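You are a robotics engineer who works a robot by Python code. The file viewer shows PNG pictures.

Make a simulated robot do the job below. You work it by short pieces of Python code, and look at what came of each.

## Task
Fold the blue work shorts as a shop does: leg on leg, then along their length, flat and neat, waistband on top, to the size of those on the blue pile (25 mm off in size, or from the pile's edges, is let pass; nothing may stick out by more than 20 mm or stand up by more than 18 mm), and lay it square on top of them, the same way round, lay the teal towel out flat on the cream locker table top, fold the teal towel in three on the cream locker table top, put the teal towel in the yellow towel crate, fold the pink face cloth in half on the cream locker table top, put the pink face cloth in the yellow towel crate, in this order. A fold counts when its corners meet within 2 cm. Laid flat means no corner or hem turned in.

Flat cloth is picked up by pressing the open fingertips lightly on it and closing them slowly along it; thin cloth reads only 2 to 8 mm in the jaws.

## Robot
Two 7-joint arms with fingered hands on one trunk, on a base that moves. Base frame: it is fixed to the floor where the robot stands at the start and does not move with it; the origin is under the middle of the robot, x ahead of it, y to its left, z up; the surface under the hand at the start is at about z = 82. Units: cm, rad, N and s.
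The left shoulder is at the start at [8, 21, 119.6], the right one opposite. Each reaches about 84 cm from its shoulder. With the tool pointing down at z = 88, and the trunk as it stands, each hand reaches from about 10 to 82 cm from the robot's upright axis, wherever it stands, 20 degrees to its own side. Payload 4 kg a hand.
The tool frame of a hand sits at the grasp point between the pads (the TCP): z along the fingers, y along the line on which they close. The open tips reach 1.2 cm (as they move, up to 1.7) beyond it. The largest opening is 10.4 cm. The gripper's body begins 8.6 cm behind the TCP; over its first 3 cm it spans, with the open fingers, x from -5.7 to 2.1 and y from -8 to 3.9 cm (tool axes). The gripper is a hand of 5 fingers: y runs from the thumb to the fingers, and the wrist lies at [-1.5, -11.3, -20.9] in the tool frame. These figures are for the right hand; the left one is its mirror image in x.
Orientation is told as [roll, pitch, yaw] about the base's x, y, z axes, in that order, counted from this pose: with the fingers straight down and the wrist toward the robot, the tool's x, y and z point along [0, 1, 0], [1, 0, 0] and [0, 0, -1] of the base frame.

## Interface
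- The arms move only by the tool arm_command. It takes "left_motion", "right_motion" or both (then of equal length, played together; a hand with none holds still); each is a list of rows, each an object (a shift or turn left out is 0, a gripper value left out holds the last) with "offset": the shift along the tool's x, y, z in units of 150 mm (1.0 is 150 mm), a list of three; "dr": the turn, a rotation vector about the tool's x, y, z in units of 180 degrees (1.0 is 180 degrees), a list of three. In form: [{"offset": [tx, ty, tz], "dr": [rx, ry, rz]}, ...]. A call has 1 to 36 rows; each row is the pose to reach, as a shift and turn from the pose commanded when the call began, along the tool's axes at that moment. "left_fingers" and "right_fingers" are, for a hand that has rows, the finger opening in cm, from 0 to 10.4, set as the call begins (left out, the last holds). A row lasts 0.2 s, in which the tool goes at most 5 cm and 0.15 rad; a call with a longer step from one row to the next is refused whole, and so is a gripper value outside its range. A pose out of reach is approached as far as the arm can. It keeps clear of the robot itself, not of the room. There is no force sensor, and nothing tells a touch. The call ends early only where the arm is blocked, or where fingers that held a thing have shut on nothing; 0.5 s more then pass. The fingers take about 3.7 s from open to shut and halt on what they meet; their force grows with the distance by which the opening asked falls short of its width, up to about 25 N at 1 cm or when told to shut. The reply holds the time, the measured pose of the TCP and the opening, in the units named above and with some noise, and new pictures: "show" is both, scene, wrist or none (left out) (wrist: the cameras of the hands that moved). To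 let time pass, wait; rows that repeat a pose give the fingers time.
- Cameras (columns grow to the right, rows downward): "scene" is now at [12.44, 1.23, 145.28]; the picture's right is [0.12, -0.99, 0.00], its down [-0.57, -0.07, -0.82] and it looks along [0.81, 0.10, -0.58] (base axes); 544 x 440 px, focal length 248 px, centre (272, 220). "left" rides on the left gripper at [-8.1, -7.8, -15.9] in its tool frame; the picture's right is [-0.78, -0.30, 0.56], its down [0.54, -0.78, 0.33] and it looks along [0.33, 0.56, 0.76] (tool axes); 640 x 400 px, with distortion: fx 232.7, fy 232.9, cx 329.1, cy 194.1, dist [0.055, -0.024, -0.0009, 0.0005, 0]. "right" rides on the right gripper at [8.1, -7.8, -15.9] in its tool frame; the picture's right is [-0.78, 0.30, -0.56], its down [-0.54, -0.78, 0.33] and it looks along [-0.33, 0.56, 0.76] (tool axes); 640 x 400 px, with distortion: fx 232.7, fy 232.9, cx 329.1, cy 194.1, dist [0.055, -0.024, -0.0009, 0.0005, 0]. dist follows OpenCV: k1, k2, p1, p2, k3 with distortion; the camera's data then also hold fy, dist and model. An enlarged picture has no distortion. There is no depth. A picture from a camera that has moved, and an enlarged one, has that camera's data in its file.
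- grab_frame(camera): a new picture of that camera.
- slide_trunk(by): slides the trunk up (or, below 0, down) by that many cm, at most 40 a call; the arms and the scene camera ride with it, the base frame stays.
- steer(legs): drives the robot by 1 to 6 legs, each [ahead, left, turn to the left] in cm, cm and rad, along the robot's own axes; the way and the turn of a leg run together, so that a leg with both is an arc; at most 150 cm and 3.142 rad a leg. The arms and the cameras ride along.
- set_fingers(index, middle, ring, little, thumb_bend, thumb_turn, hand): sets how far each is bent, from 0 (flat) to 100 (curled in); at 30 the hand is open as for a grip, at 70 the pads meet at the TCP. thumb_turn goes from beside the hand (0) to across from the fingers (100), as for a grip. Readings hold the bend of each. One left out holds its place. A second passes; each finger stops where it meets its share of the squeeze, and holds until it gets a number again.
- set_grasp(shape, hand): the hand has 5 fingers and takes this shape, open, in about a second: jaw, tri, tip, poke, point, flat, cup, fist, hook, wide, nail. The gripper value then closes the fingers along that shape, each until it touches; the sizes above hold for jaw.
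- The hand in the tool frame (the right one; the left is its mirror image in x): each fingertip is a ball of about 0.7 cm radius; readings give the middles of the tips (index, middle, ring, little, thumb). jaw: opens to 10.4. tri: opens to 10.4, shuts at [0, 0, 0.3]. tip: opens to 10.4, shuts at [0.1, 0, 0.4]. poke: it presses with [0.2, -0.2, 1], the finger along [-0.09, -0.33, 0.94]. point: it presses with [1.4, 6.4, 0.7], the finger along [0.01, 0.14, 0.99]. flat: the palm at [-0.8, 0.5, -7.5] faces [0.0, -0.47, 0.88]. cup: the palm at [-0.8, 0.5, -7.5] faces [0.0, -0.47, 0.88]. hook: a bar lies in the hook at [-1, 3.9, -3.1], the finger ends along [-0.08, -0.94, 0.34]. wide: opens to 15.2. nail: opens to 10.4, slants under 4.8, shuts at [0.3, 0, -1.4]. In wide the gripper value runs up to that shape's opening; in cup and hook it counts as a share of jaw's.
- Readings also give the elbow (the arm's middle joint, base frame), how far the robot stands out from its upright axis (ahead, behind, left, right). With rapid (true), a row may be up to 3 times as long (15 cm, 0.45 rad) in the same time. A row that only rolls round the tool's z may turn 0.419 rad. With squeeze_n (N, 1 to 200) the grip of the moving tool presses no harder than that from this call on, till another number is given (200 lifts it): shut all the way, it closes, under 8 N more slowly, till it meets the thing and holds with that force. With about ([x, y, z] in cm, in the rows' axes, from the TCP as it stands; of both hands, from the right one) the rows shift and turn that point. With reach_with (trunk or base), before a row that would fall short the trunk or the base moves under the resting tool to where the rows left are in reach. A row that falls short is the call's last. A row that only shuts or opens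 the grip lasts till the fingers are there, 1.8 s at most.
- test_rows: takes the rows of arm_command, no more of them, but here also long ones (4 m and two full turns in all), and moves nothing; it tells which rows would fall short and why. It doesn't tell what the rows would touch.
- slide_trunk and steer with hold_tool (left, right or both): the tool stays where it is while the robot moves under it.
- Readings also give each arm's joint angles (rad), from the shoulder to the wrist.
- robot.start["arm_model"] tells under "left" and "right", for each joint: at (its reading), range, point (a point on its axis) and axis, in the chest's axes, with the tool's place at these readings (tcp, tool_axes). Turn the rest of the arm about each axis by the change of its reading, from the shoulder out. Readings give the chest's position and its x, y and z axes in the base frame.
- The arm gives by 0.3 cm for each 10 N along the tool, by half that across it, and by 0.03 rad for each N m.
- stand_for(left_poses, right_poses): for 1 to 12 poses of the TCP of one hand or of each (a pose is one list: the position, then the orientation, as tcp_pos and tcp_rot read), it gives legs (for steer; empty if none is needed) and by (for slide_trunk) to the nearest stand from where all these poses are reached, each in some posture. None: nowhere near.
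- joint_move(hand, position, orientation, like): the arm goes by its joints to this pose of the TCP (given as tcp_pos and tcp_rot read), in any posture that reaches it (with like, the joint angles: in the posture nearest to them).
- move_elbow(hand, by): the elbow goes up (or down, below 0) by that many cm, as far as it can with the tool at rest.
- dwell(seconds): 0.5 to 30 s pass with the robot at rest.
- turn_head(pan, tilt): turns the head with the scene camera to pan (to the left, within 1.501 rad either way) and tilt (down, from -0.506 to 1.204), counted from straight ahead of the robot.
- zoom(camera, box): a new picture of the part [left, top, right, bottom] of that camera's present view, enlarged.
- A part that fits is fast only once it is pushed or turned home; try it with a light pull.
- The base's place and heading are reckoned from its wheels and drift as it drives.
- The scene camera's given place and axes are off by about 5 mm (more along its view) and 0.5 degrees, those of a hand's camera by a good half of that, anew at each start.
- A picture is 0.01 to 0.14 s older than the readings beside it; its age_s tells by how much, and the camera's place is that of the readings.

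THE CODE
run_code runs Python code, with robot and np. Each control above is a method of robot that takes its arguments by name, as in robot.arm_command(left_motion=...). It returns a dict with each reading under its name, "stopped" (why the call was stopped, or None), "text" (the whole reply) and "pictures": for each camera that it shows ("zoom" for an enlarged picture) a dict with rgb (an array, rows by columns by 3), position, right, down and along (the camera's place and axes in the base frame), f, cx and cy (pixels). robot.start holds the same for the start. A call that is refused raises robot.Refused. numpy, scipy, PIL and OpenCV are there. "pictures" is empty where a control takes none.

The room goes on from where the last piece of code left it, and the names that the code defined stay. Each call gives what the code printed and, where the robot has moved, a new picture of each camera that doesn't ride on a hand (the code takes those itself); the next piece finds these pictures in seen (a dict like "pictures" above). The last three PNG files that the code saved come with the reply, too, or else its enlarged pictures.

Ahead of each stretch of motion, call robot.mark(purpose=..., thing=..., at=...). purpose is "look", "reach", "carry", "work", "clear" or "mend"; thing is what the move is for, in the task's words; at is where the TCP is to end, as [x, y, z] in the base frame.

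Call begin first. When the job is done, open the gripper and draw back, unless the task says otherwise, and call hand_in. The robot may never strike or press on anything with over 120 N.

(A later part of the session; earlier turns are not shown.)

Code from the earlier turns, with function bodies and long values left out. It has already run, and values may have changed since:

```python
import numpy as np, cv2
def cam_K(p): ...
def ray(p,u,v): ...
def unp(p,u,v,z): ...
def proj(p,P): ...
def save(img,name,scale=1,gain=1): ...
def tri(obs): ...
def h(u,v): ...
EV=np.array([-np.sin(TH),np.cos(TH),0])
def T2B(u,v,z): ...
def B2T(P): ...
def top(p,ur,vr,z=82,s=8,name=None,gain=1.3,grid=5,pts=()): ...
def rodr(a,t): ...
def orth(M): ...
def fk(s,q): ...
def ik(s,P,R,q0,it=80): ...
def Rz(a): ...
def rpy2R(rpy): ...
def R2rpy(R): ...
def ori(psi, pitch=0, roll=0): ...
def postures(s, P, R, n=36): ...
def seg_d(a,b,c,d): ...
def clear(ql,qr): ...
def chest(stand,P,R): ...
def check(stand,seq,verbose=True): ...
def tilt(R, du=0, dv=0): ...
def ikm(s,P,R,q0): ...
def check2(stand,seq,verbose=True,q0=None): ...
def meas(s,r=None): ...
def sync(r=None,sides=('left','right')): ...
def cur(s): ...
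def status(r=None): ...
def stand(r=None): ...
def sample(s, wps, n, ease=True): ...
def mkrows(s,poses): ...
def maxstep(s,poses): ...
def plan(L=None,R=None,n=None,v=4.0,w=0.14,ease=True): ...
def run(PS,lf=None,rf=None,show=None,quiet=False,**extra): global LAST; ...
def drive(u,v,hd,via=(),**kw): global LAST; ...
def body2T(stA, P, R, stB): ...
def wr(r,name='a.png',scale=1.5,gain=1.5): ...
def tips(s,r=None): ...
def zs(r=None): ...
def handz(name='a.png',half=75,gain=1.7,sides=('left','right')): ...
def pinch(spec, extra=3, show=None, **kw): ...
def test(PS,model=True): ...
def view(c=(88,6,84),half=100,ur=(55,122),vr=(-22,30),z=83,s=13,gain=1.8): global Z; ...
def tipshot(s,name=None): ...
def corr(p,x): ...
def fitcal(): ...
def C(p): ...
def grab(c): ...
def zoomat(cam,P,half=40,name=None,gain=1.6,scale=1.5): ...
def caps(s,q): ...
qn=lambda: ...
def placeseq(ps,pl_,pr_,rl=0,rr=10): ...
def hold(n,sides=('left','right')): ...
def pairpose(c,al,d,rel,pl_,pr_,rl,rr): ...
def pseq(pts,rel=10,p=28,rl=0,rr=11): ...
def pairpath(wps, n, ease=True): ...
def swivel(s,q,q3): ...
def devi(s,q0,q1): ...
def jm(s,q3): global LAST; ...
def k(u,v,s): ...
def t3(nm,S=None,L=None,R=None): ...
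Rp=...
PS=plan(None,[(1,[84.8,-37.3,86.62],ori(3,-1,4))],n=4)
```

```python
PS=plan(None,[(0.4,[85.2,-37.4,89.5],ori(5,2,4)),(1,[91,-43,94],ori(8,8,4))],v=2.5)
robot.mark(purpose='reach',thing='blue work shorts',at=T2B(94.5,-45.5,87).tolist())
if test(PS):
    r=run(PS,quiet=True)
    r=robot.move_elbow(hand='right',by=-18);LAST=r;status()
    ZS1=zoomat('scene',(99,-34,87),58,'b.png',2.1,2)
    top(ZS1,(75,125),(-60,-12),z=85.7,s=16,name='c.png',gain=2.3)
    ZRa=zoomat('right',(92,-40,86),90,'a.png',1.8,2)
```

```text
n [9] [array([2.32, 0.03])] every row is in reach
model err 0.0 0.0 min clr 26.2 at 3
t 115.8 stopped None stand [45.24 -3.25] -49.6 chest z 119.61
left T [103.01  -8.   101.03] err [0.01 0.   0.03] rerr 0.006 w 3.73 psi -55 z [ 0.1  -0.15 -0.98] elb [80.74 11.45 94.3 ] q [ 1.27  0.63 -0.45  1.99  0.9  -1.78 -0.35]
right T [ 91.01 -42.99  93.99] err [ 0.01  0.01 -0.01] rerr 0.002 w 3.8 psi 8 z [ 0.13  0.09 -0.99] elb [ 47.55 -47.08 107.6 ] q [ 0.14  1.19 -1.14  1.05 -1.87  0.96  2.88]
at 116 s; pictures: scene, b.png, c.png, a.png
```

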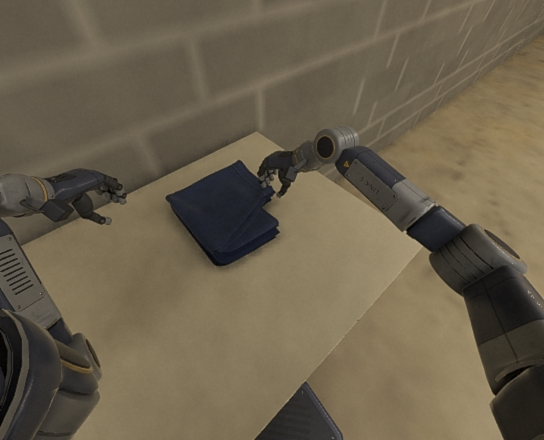

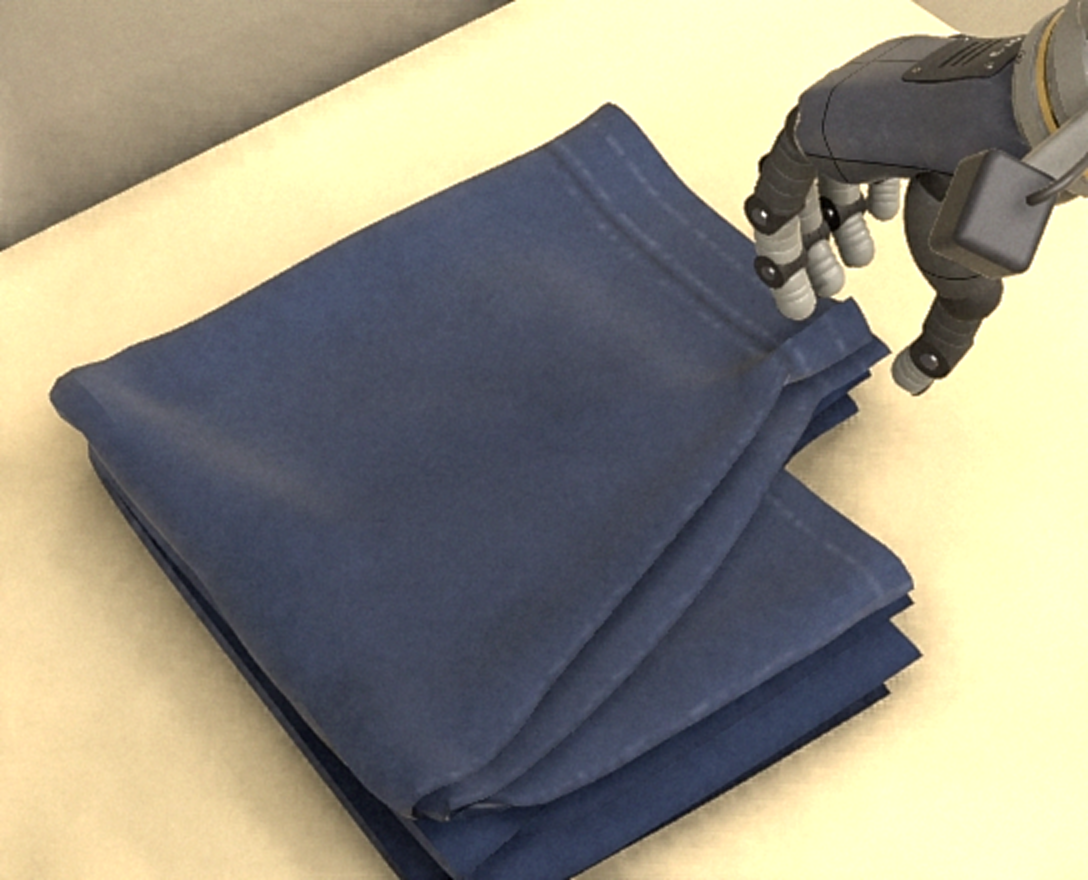

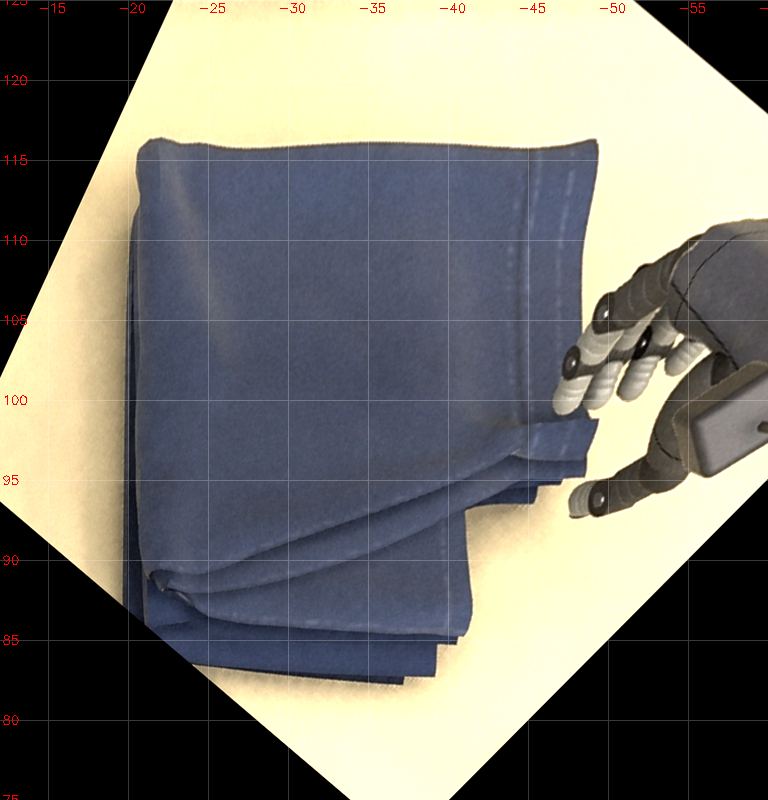

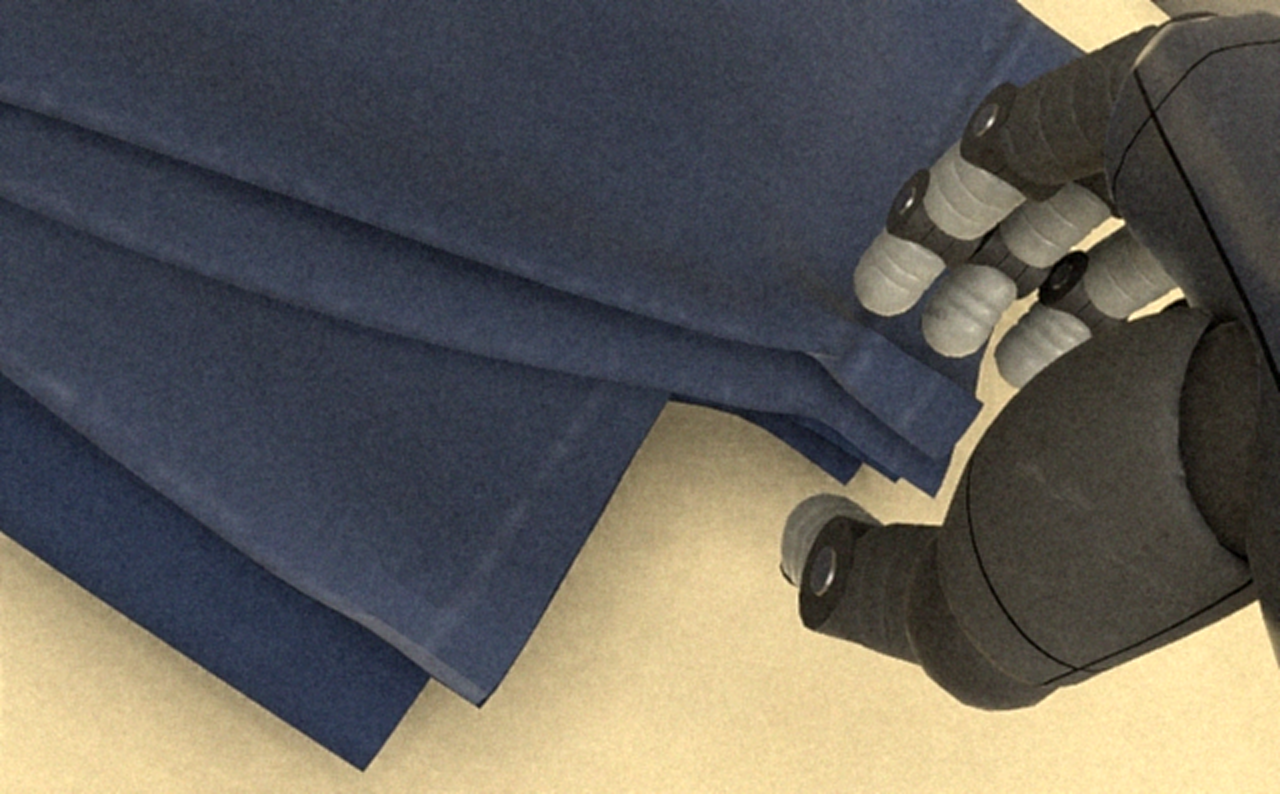

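```python
Oc=ori(14,10,4)
PS=plan(None,[(0.45,[99,-45.6,91.5],Oc),(0.7,[100,-45.8,87.6],Oc),(1,[97.0,-45.8,87.3],Oc)],n=14)
robot.mark(purpose='work',thing='blue work shorts',at=T2B(96.5,-45.8,86.8).tolist())
if test(PS):
    r=run(PS,rf=0.0);zs();handz(half=70,sides=('right',))
```

```text
n [14] [array([2.01, 0.02])] right hand would fall short: row 8, 9, 10, 11 (row 8: joint 4 at its end (1 is at the shoulder); short by 1.1 cm and 0.0 rad; another posture of the arm reaches the last pose; with reach_with the robot looks for a place from which the rows are in reach)
model err 0.0 1.3 min clr 29.4 at 8
at 116 s; pictures: scene
```

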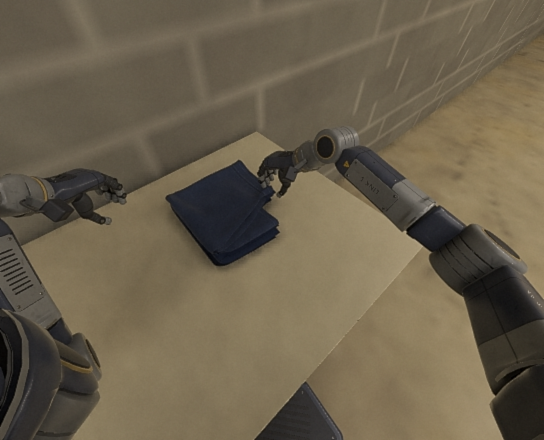

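```python
Oc=ori(10,18,2)
PS=plan(None,[(0.45,[98.5,-45.6,91.5],Oc),(0.7,[99.6,-45.8,87.7],Oc),(1,[96.8,-45.8,87.3],Oc)],n=14)
if test(PS):
    r=run(PS,rf=0.0);zs();handz(half=70,sides=('right',))
```

```text
n [14] [array([1.95, 0.04])] every row is in reach
model err 0.0 0.0 min clr 29.9 at 0
t 119.1 stopped None stand [45.24 -3.25] -49.6 chest z 119.61
left T [103.02  -8.01 101.04] err [ 0.02 -0.01  0.04] rerr 0.006 w 3.73 psi -55 z [ 0.1  -0.15 -0.98] elb [80.74 11.45 94.3 ] q [ 1.27  0.63 -0.45  1.99  0.9  -1.78 -0.35]
right T [ 96.82 -45.78  87.3 ] err [ 0.02  0.02 -0.  ] rerr 0.004 w 0.0 psi 10 z [ 0.3   0.09 -0.95] elb [ 50.82 -43.15 104.8 ] q [-0.04  1.09 -0.98  0.63 -1.64  0.71  2.32]
left cmd 101.0 dz 0.04 tip z [101.11 101.16 101.47 102.72 100.31] w 3.73 [56.0, 56.0, 56.0, 56.0, 56.0, 100.0]
right cmd 87.3 dz -0.0 tip z [87.07 87.06 87.24 88.35 87.21] w 0.0 [70.0, 71.0, 72.0, 72.0, 74.0, 100.0]
at 119 s; pictures: scene, a.png
```

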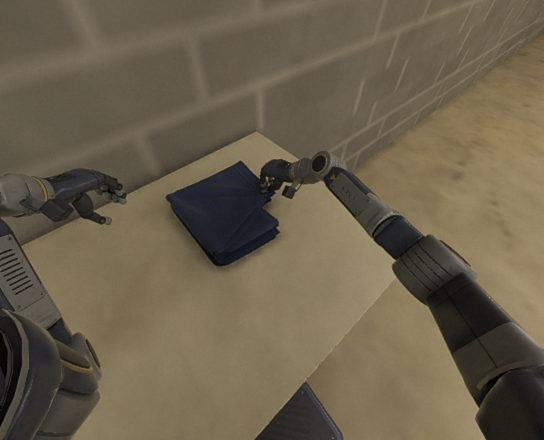

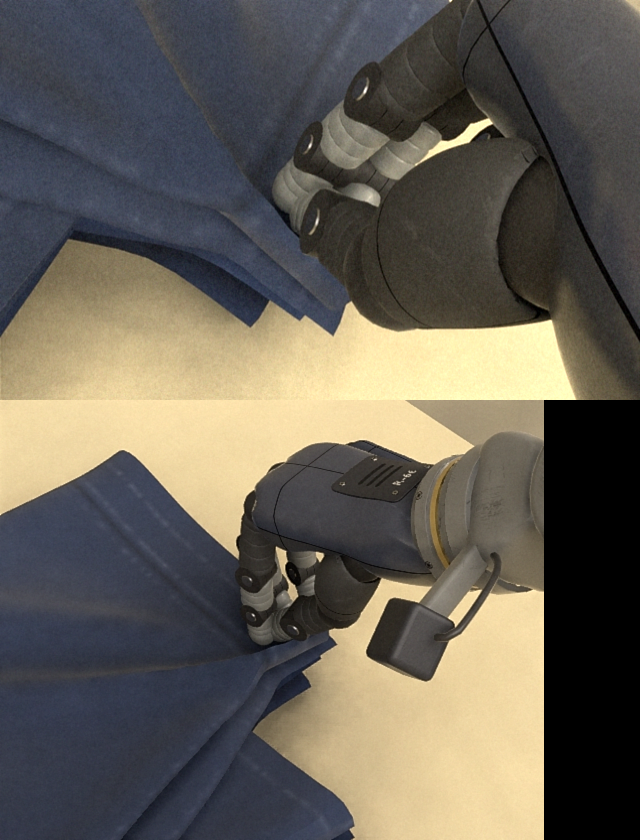

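```python
P,R=cur('right')
PS={'right':[(np.array([96.4,-45.9,86.9]),R),(np.array([96.2,-45.9,86.4]),R)]+[(np.array([96.2,-45.9,86.15]),R)]*4}
r=run(PS,quiet=True);zs();handz(half=70,sides=('right',))
PS=plan(None,[(0.4,[96.2,-45.9,89.5],R),(1,[84,-48,95],ori(12,22,2))],v=3)
robot.mark(purpose='clear',thing='blue work shorts',at=T2B(84,-48,95).tolist())
r=run(PS)
ZS1=zoomat('scene',(99,-34,87),58,'b.png',2.1,2);ZRa=zoomat('right',(96,-44,86),55,'c.png',1.9,2)
```

```text
left cmd 101.0 dz 0.04 tip z [101.11 101.16 101.47 102.72 100.31] w 3.73 [56.0, 56.0, 56.0, 56.0, 56.0, 100.0]
right cmd 86.15 dz 0.66 tip z [86.49 86.57 86.76 87.87 86.77] w 0.0 [70.0, 71.0, 72.0, 72.0, 74.0, 100.0]
t 123.1 stopped None stand [45.24 -3.25] -49.6 chest z 119.65
left T [102.98  -8.04 101.05] err [-0.02 -0.04  0.05] rerr 0.006 w 3.73 psi -55 z [ 0.1  -0.15 -0.98] elb [80.74 11.45 94.3 ] q [ 1.27  0.63 -0.45  1.99  0.9  -1.77 -0.35]
right T [ 83.91 -48.    94.98] err [-0.09 -0.   -0.02] rerr 0.002 w 0.0 psi 12 z [ 0.36  0.11 -0.93] elb [ 38.27 -46.67 101.7 ] q [ 0.47  0.96 -1.05  1.3  -1.74  0.94  2.51]
at 123 s; pictures: scene, a.png, b.png, c.png
```

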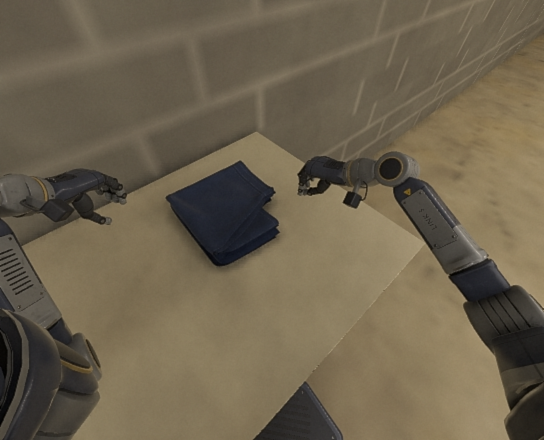

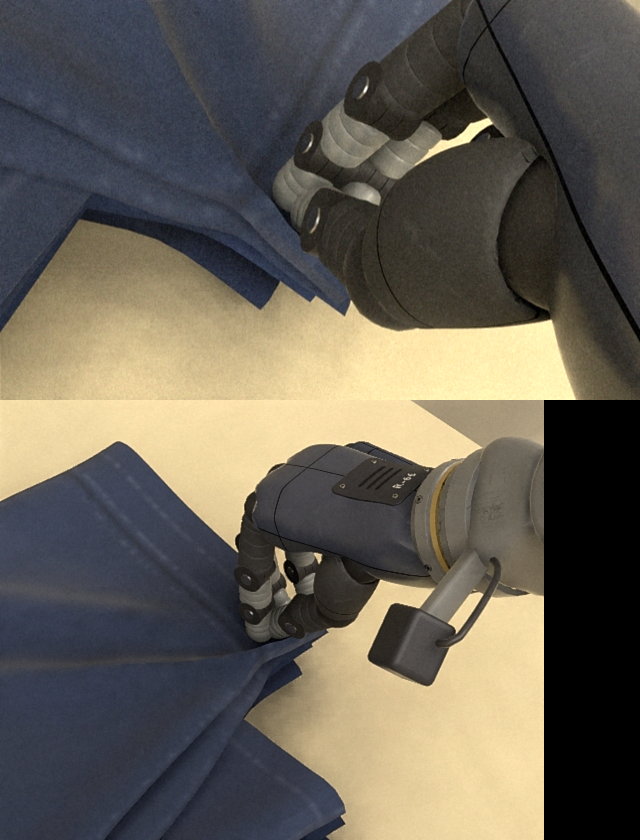

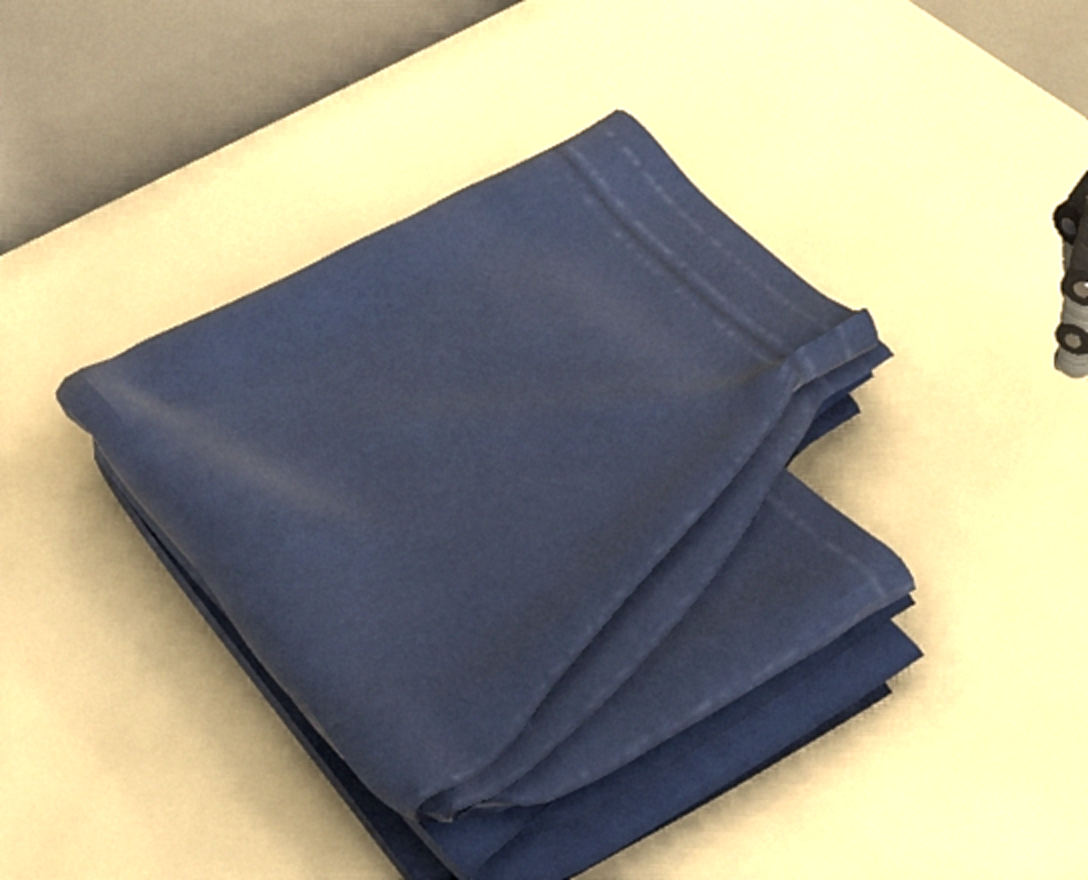

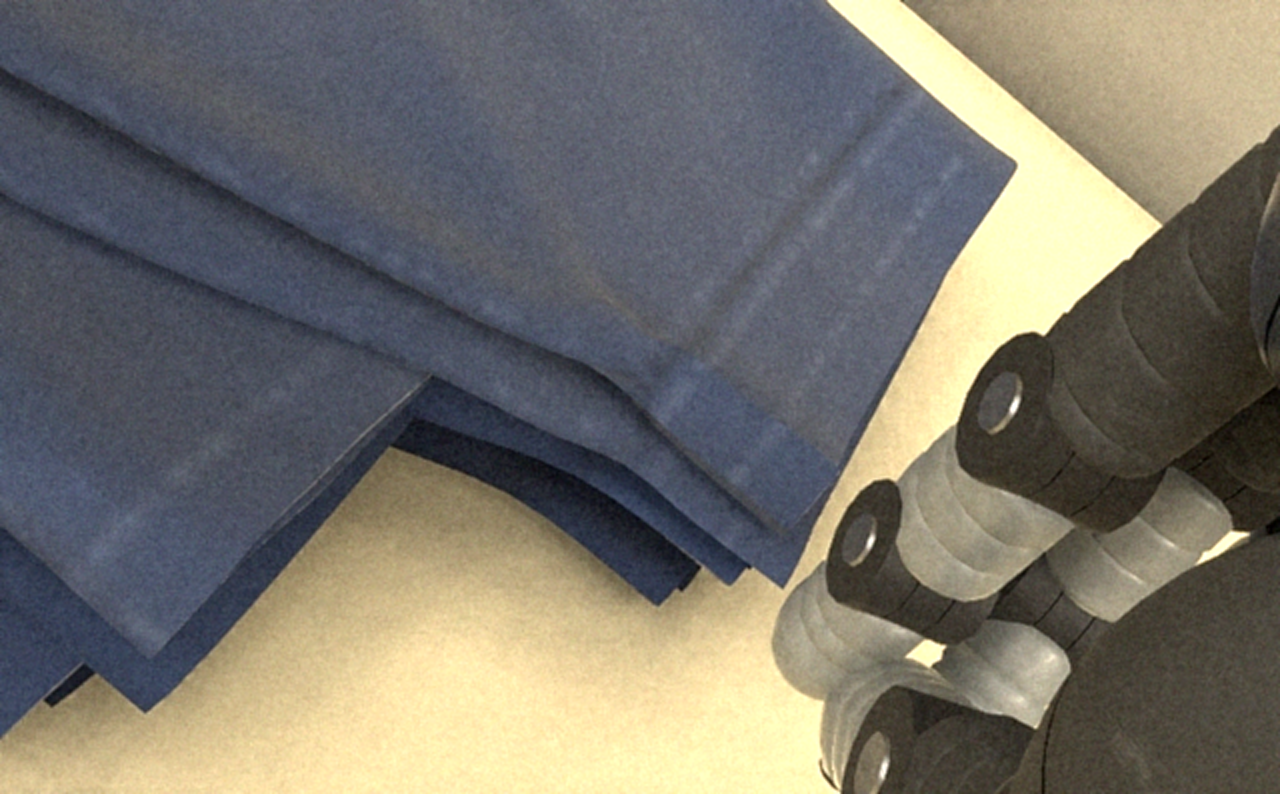

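```python
ZLa=zoomat('left',(100,-42,87),60,'a.png',1.9,2)
ZS2=zoomat('scene',(104,-45,87),37,'b.png',2.2,2)
```

```text
at 123 s; pictures: a.png, b.png
```

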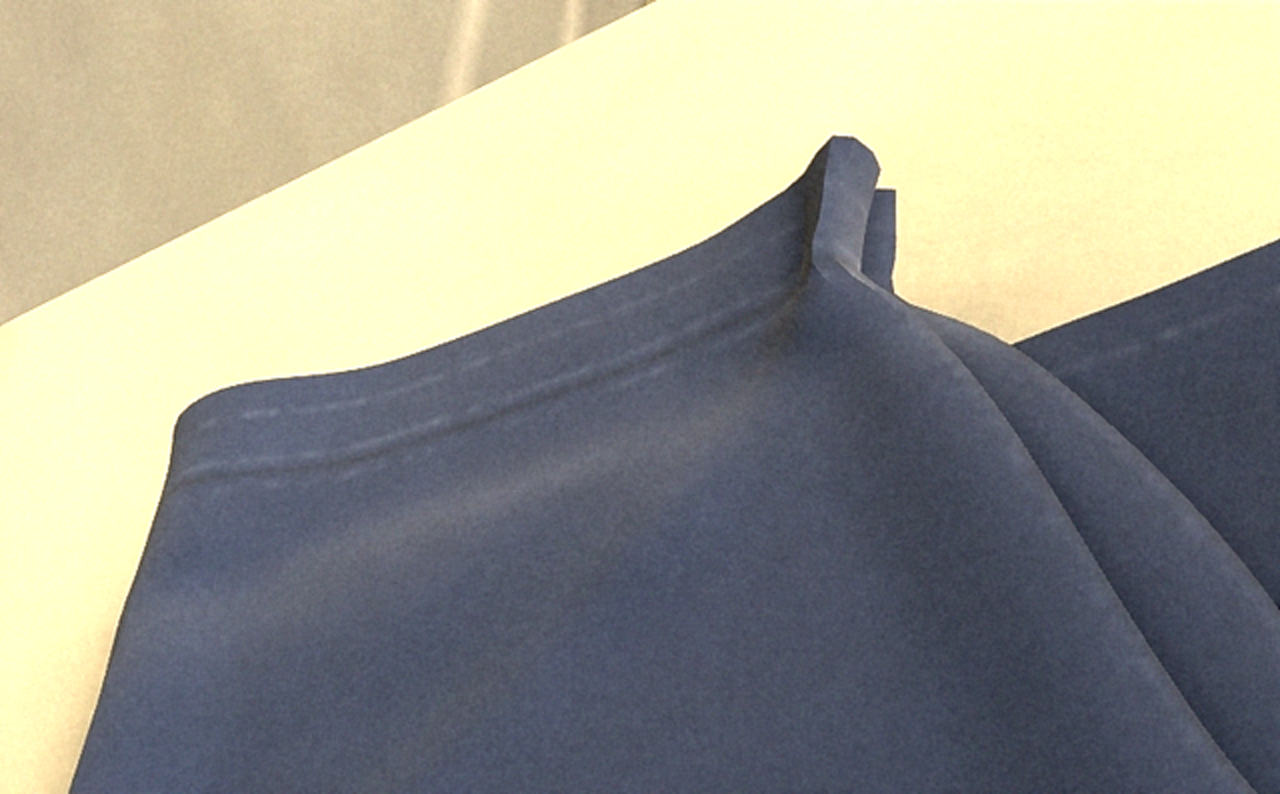

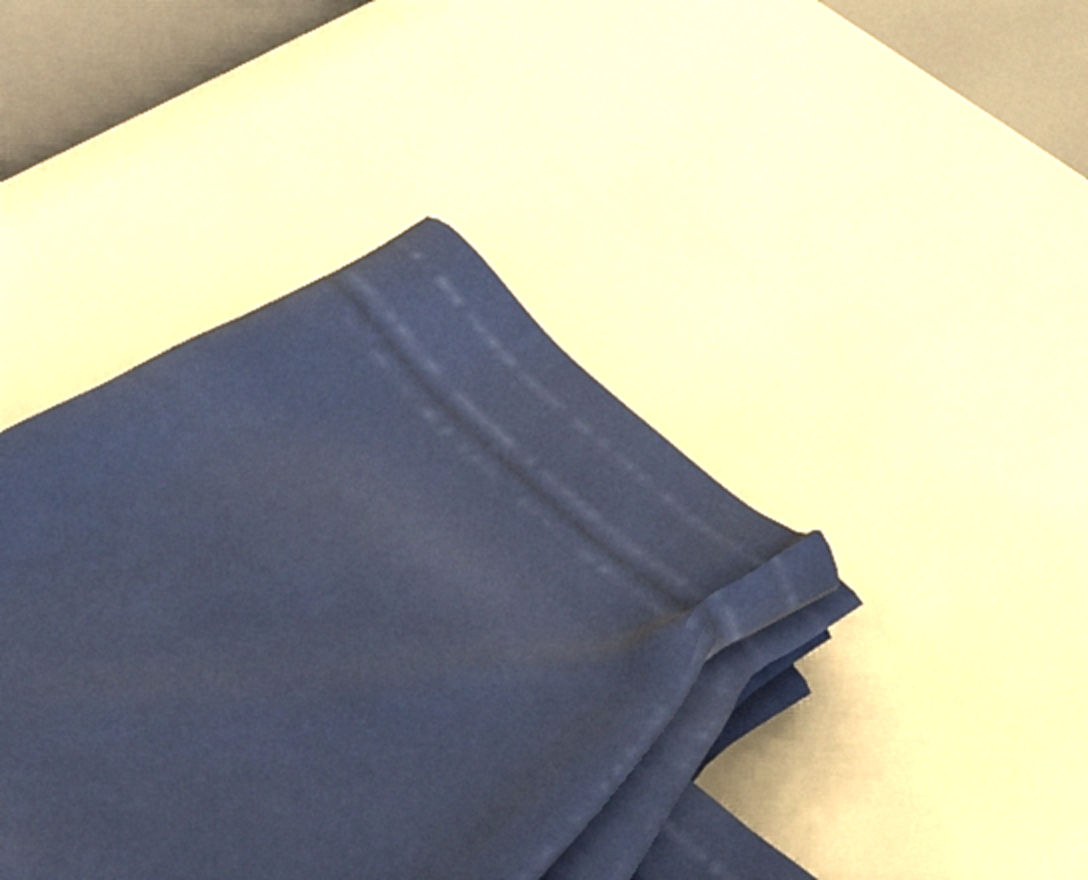

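```python
def onv(p,u,v,vv):
    r_=ray(p,u,v);o=np.array(p['position']);t=(vv-o@EV)/(r_@EV);return B2T(o+t*r_)
print('apex',[B2T(x) if i==0 else x for i,x in enumerate(tri([(ZS2,*h(815,531)),(ZLa,*h(836,136)),(ZRa,*h(840,466))]))])
print('outer',[B2T(x) if i==0 else x for i,x in enumerate(tri([(ZS2,*h(839,582)),(ZLa,*h(880,172)),(ZRa,*h(790,528))]))])
print('lower',[B2T(x) if i==0 else x for i,x in enumerate(tri([(ZS2,*h(862,602)),(ZLa,*h(896,190)),(ZRa,*h(783,588))]))])
print('far',[B2T(x) if i==0 else x for i,x in enumerate(tri([(ZS2,*h(430,217)),(ZLa,*h(188,405)),(ZRa,*h(1015,162))]))])
for uv in [(178,420),(200,398),(240,384),(300,377),(380,366),(500,322),(620,275),(720,235),(790,187),(836,136),(880,172),(896,190)]:
    print(uv,onv(ZLa,*h(*uv),-48.0))
for uv in [(430,217),(460,238),(500,285),(560,345),(640,415),(720,480),(780,522),(815,531)]:
    print('S',uv,onv(ZS2,*h(*uv),-48.0))
```

```text
apex [array([ 96.2 , -47.84,  87.87]), [array([0.3, 0.7]), array([0.4, 1.1]), array([ 2.1, -1.1])]]
outer [array([ 95.45, -47.94,  86.47]), [array([-1.2,  1.1]), array([1.4, 0.4]), array([ 3.3, -0.2])]]
lower [array([ 95.29, -48.67,  85.35]), [array([-0.7,  1.4]), array([1.3, 0.8]), array([ 3.8, -0.9])]]
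far [array([113.65, -48.11,  87.52]), [array([1.2, 0.3]), array([0.4, 1.8]), array([ 1.5, -1.5])]]
(178, 420) [114.1  -48.    87.36]
(200, 398) [113.12 -48.    87.78]
(240, 384) [111.81 -48.    87.71]
(300, 377) [110.1  -48.    87.17]
(380, 366) [107.88 -48.    86.52]
(500, 322) [104.48 -48.    86.44]
(620, 275) [101.36 -48.    86.44]
(720, 235) [ 98.98 -48.    86.47]
(790, 187) [ 97.32 -48.    87.01]
(836, 136) [ 96.23 -48.    87.83]
(880, 172) [ 95.52 -48.    86.48]
(896, 190) [ 95.27 -48.    85.86]
S (430, 217) [113.6  -48.    87.63]
S (460, 238) [112.11 -48.    87.77]
S (500, 285) [110.27 -48.    87.21]
S (560, 345) [107.49 -48.    86.8 ]
S (640, 415) [103.87 -48.    86.64]
S (720, 480) [100.37 -48.    86.68]
S (780, 522) [ 97.83 -48.    86.96]
S (815, 531) [ 96.4  -48.    87.68]
at 123 s; pictures: none, as the robot has not moved
```

```python
for uv in [(120,0),(200,22),(300,55),(345,68),(375,77),(395,88),(412,110)]:
    print(uv,[onv(Rp,*h(*uv),vv) for vv in(-21.8,-23)])
Rq=grab('right');save(Rq['rgb'],'a.png',2,1.7)
zoomat('left',(100,-21,87),110,'b.png',1.9,2);
```

```text
(120, 0) [array([ 92.73, -21.8 ,  86.79]), array([ 91.87, -23.  ,  87.17])]
(200, 22) [array([ 96.58, -21.8 ,  87.29]), array([ 95.58, -23.  ,  87.65])]
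(300, 55) [array([102.83, -21.8 ,  87.94]), array([101.6 , -23.  ,  88.28])]
(345, 68) [array([106.41, -21.8 ,  88.49]), array([105.05, -23.  ,  88.8 ])]
(375, 77) [array([109.22, -21.8 ,  88.89]), array([107.75, -23.  ,  89.2 ])]
(395, 88) [array([111.56, -21.8 ,  88.83]), array([110.  , -23.  ,  89.14])]
(412, 110) [array([114.46, -21.8 ,  87.76]), array([112.8, -23. ,  88.1])]
at 123 s; pictures: a.png, b.png
```

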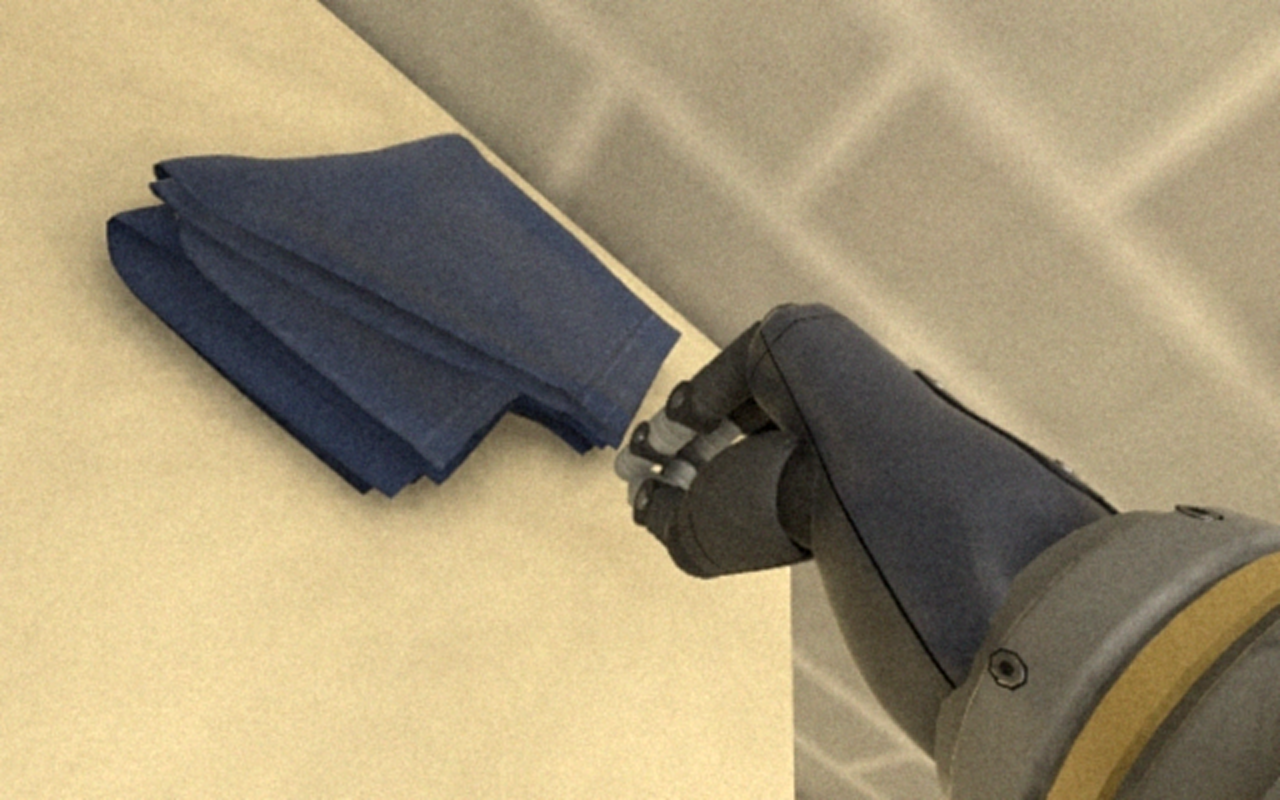

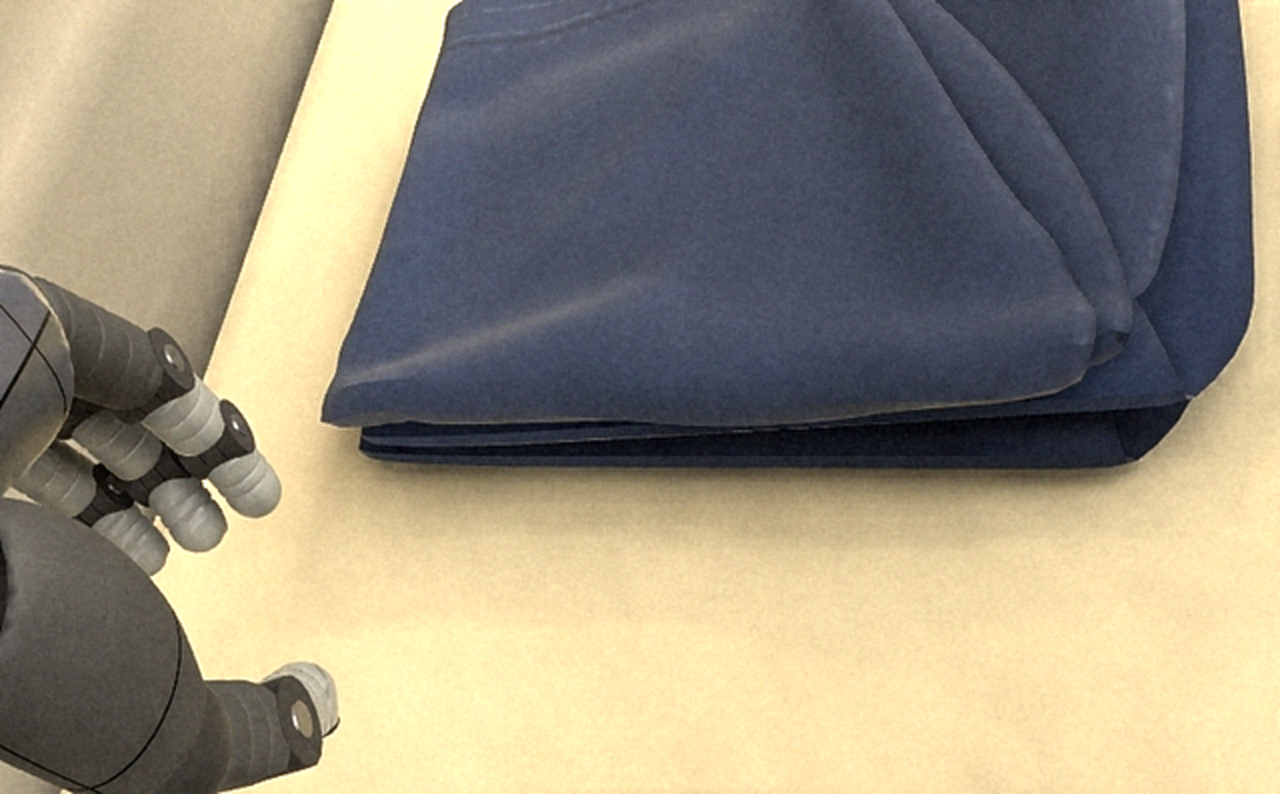

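```python
Op=ori(-80,6,-3)
PS=plan([(0.65,[110.6,-22.2,92],Op),(1,[110.8,-22.4,87.4],Op)],None,v=3)
robot.mark(purpose='work',thing='blue work shorts',at=T2B(110.8,-22.4,87).tolist())
if test(PS):
    r=run(PS,lf=0.0,quiet=True);zs()
    P,R=cur('left');r=run({'left':[(np.array([110.8,-22.4,86.65]),R)]*4},quiet=True);zs()
    handz(half=90,sides=('left',));zoomat('right',(108,-23,87),45,'b.png',2,2)
```

```text
n [14] [array([2.87, 0.07])] every row is in reach
model err 0.0 0.0 min clr 31.0 at 0
left cmd 87.4 dz 0.02 tip z [87.11 87.15 87.31 88.46 87.46] w 0.0 [70.0, 71.0, 72.0, 72.0, 72.0, 100.0]
right cmd 95.0 dz 0.0 tip z [94.79 94.81 95.04 96.22 95.63] w 0.18 [70.0, 72.0, 71.0, 71.0, 65.0, 100.0]
left cmd 86.65 dz 0.41 tip z [86.71 86.8  86.96 88.12 87.1 ] w 0.0 [71.0, 71.0, 72.0, 72.0, 72.0, 100.0]
right cmd 95.0 dz 0.01 tip z [94.8  94.82 95.05 96.23 95.64] w 0.18 [70.0, 72.0, 71.0, 71.0, 65.0, 100.0]
at 128 s; pictures: scene, a.png, b.png
```

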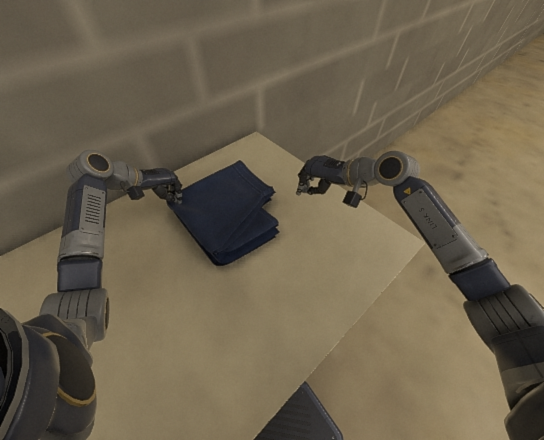

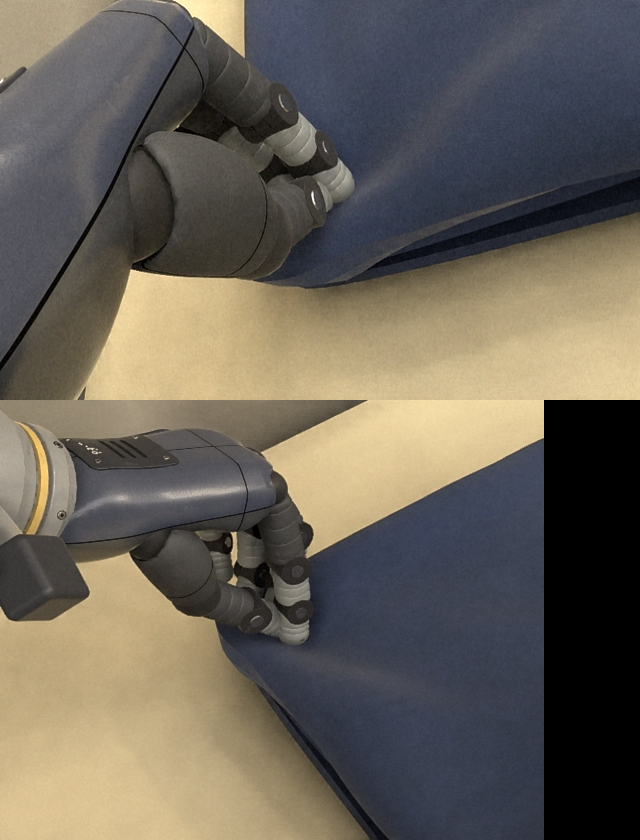

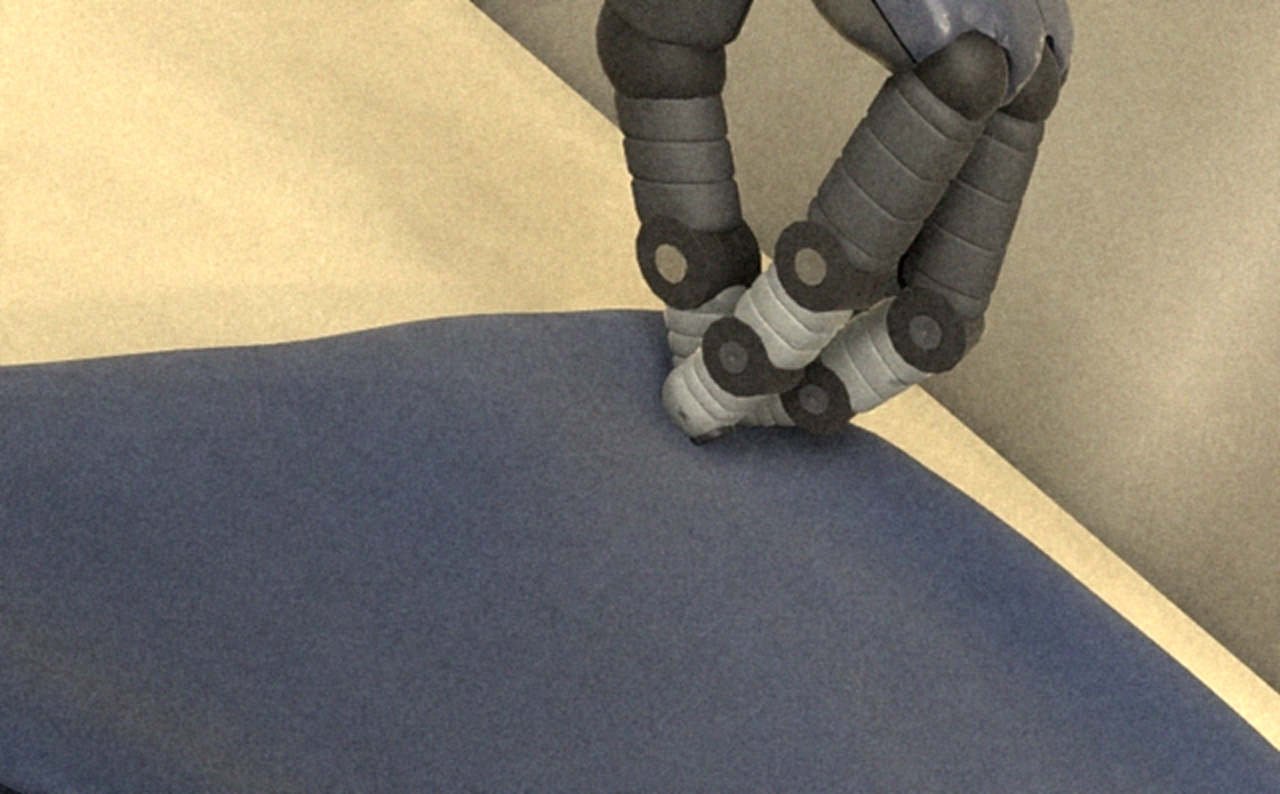

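```python
status()
P,R=cur('left')
PS=plan([(0.5,[110.8,-22.2,90.5],R),(1,[106,-19,95],R)],None,v=3)
robot.mark(purpose='clear',thing='blue work shorts',at=T2B(106,-19,95).tolist())
r=run(PS)
ZRc=zoomat('right',(103,-23,87),60,'a.png',2,2)
ZS1=zoomat('scene',(99,-34,87),58,'b.png',2.1,2)
def sil(p,vv,cols,rows=None):
    # topmost dark-blue pixel per column, laid on the plane v=vv
    im=p['rgb'].astype(float);m=(im[...,2]>im[...,0]*1.05)
    m=cv2.morphologyEx(m.astype(np.uint8),cv2.MORPH_OPEN,np.ones((5,5),np.uint8))
    return [np.round(onv(p,c,np.argmax(m[:,c]),vv)[[0,2]],1).tolist() for c in cols if m[:,c].any()]
print(sil(ZRc,-22.3,range(40,520,25)))
```

```text
t 127.9 stopped None stand [45.24 -3.25] -49.6 chest z 119.53
left T [110.8  -22.47  87.06] err [-0.   -0.07  0.41] rerr 0.004 w 0.0 psi -80 z [-0.03 -0.11 -0.99] elb [86.29  5.99 97.2 ] q [ 0.89  0.79 -0.57  1.15  1.02 -1.37 -0.86]
right T [ 83.9  -48.    95.01] err [-0.1   0.    0.01] rerr 0.002 w 0.18 psi 12 z [ 0.36  0.11 -0.93] elb [ 38.31 -46.76 101.6 ] q [ 0.46  0.96 -1.04  1.29 -1.74  0.94  2.51]
t 130.1 stopped None stand [45.24 -3.25] -49.6 chest z 119.61
left T [106.02 -18.95  94.93] err [ 0.02  0.05 -0.07] rerr 0.002 w 0.0 psi -80 z [-0.03 -0.11 -0.99] elb [85.61  8.19 97.  ] q [ 1.01  0.77 -0.56  1.5   1.03 -1.61 -0.66]
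right T [ 83.98 -47.98  95.  ] err [-0.02  0.02  0.  ] rerr 0.003 w 0.28 psi 12 z [ 0.36  0.11 -0.93] elb [ 38.31 -46.76 101.7 ] q [ 0.46  0.96 -1.04  1.29 -1.74  0.94  2.51]
[[90.7, 88.2], [91.5, 88.0], [92.4, 87.8], [93.3, 87.7], [94.3, 87.8], [95.3, 87.9], [96.4, 87.8], [97.5, 88.1], [98.8, 88.0], [100.1, 88.1], [101.5, 88.1], [102.9, 88.5], [104.5, 88.5], [106.3, 88.6], [108.2, 88.5], [110.9, 87.7], [113.7, 87.1], [117.5, 85.6], [122.1, 83.7], [127.8, 81.3]]
at 130 s; pictures: scene, a.png, b.png
```

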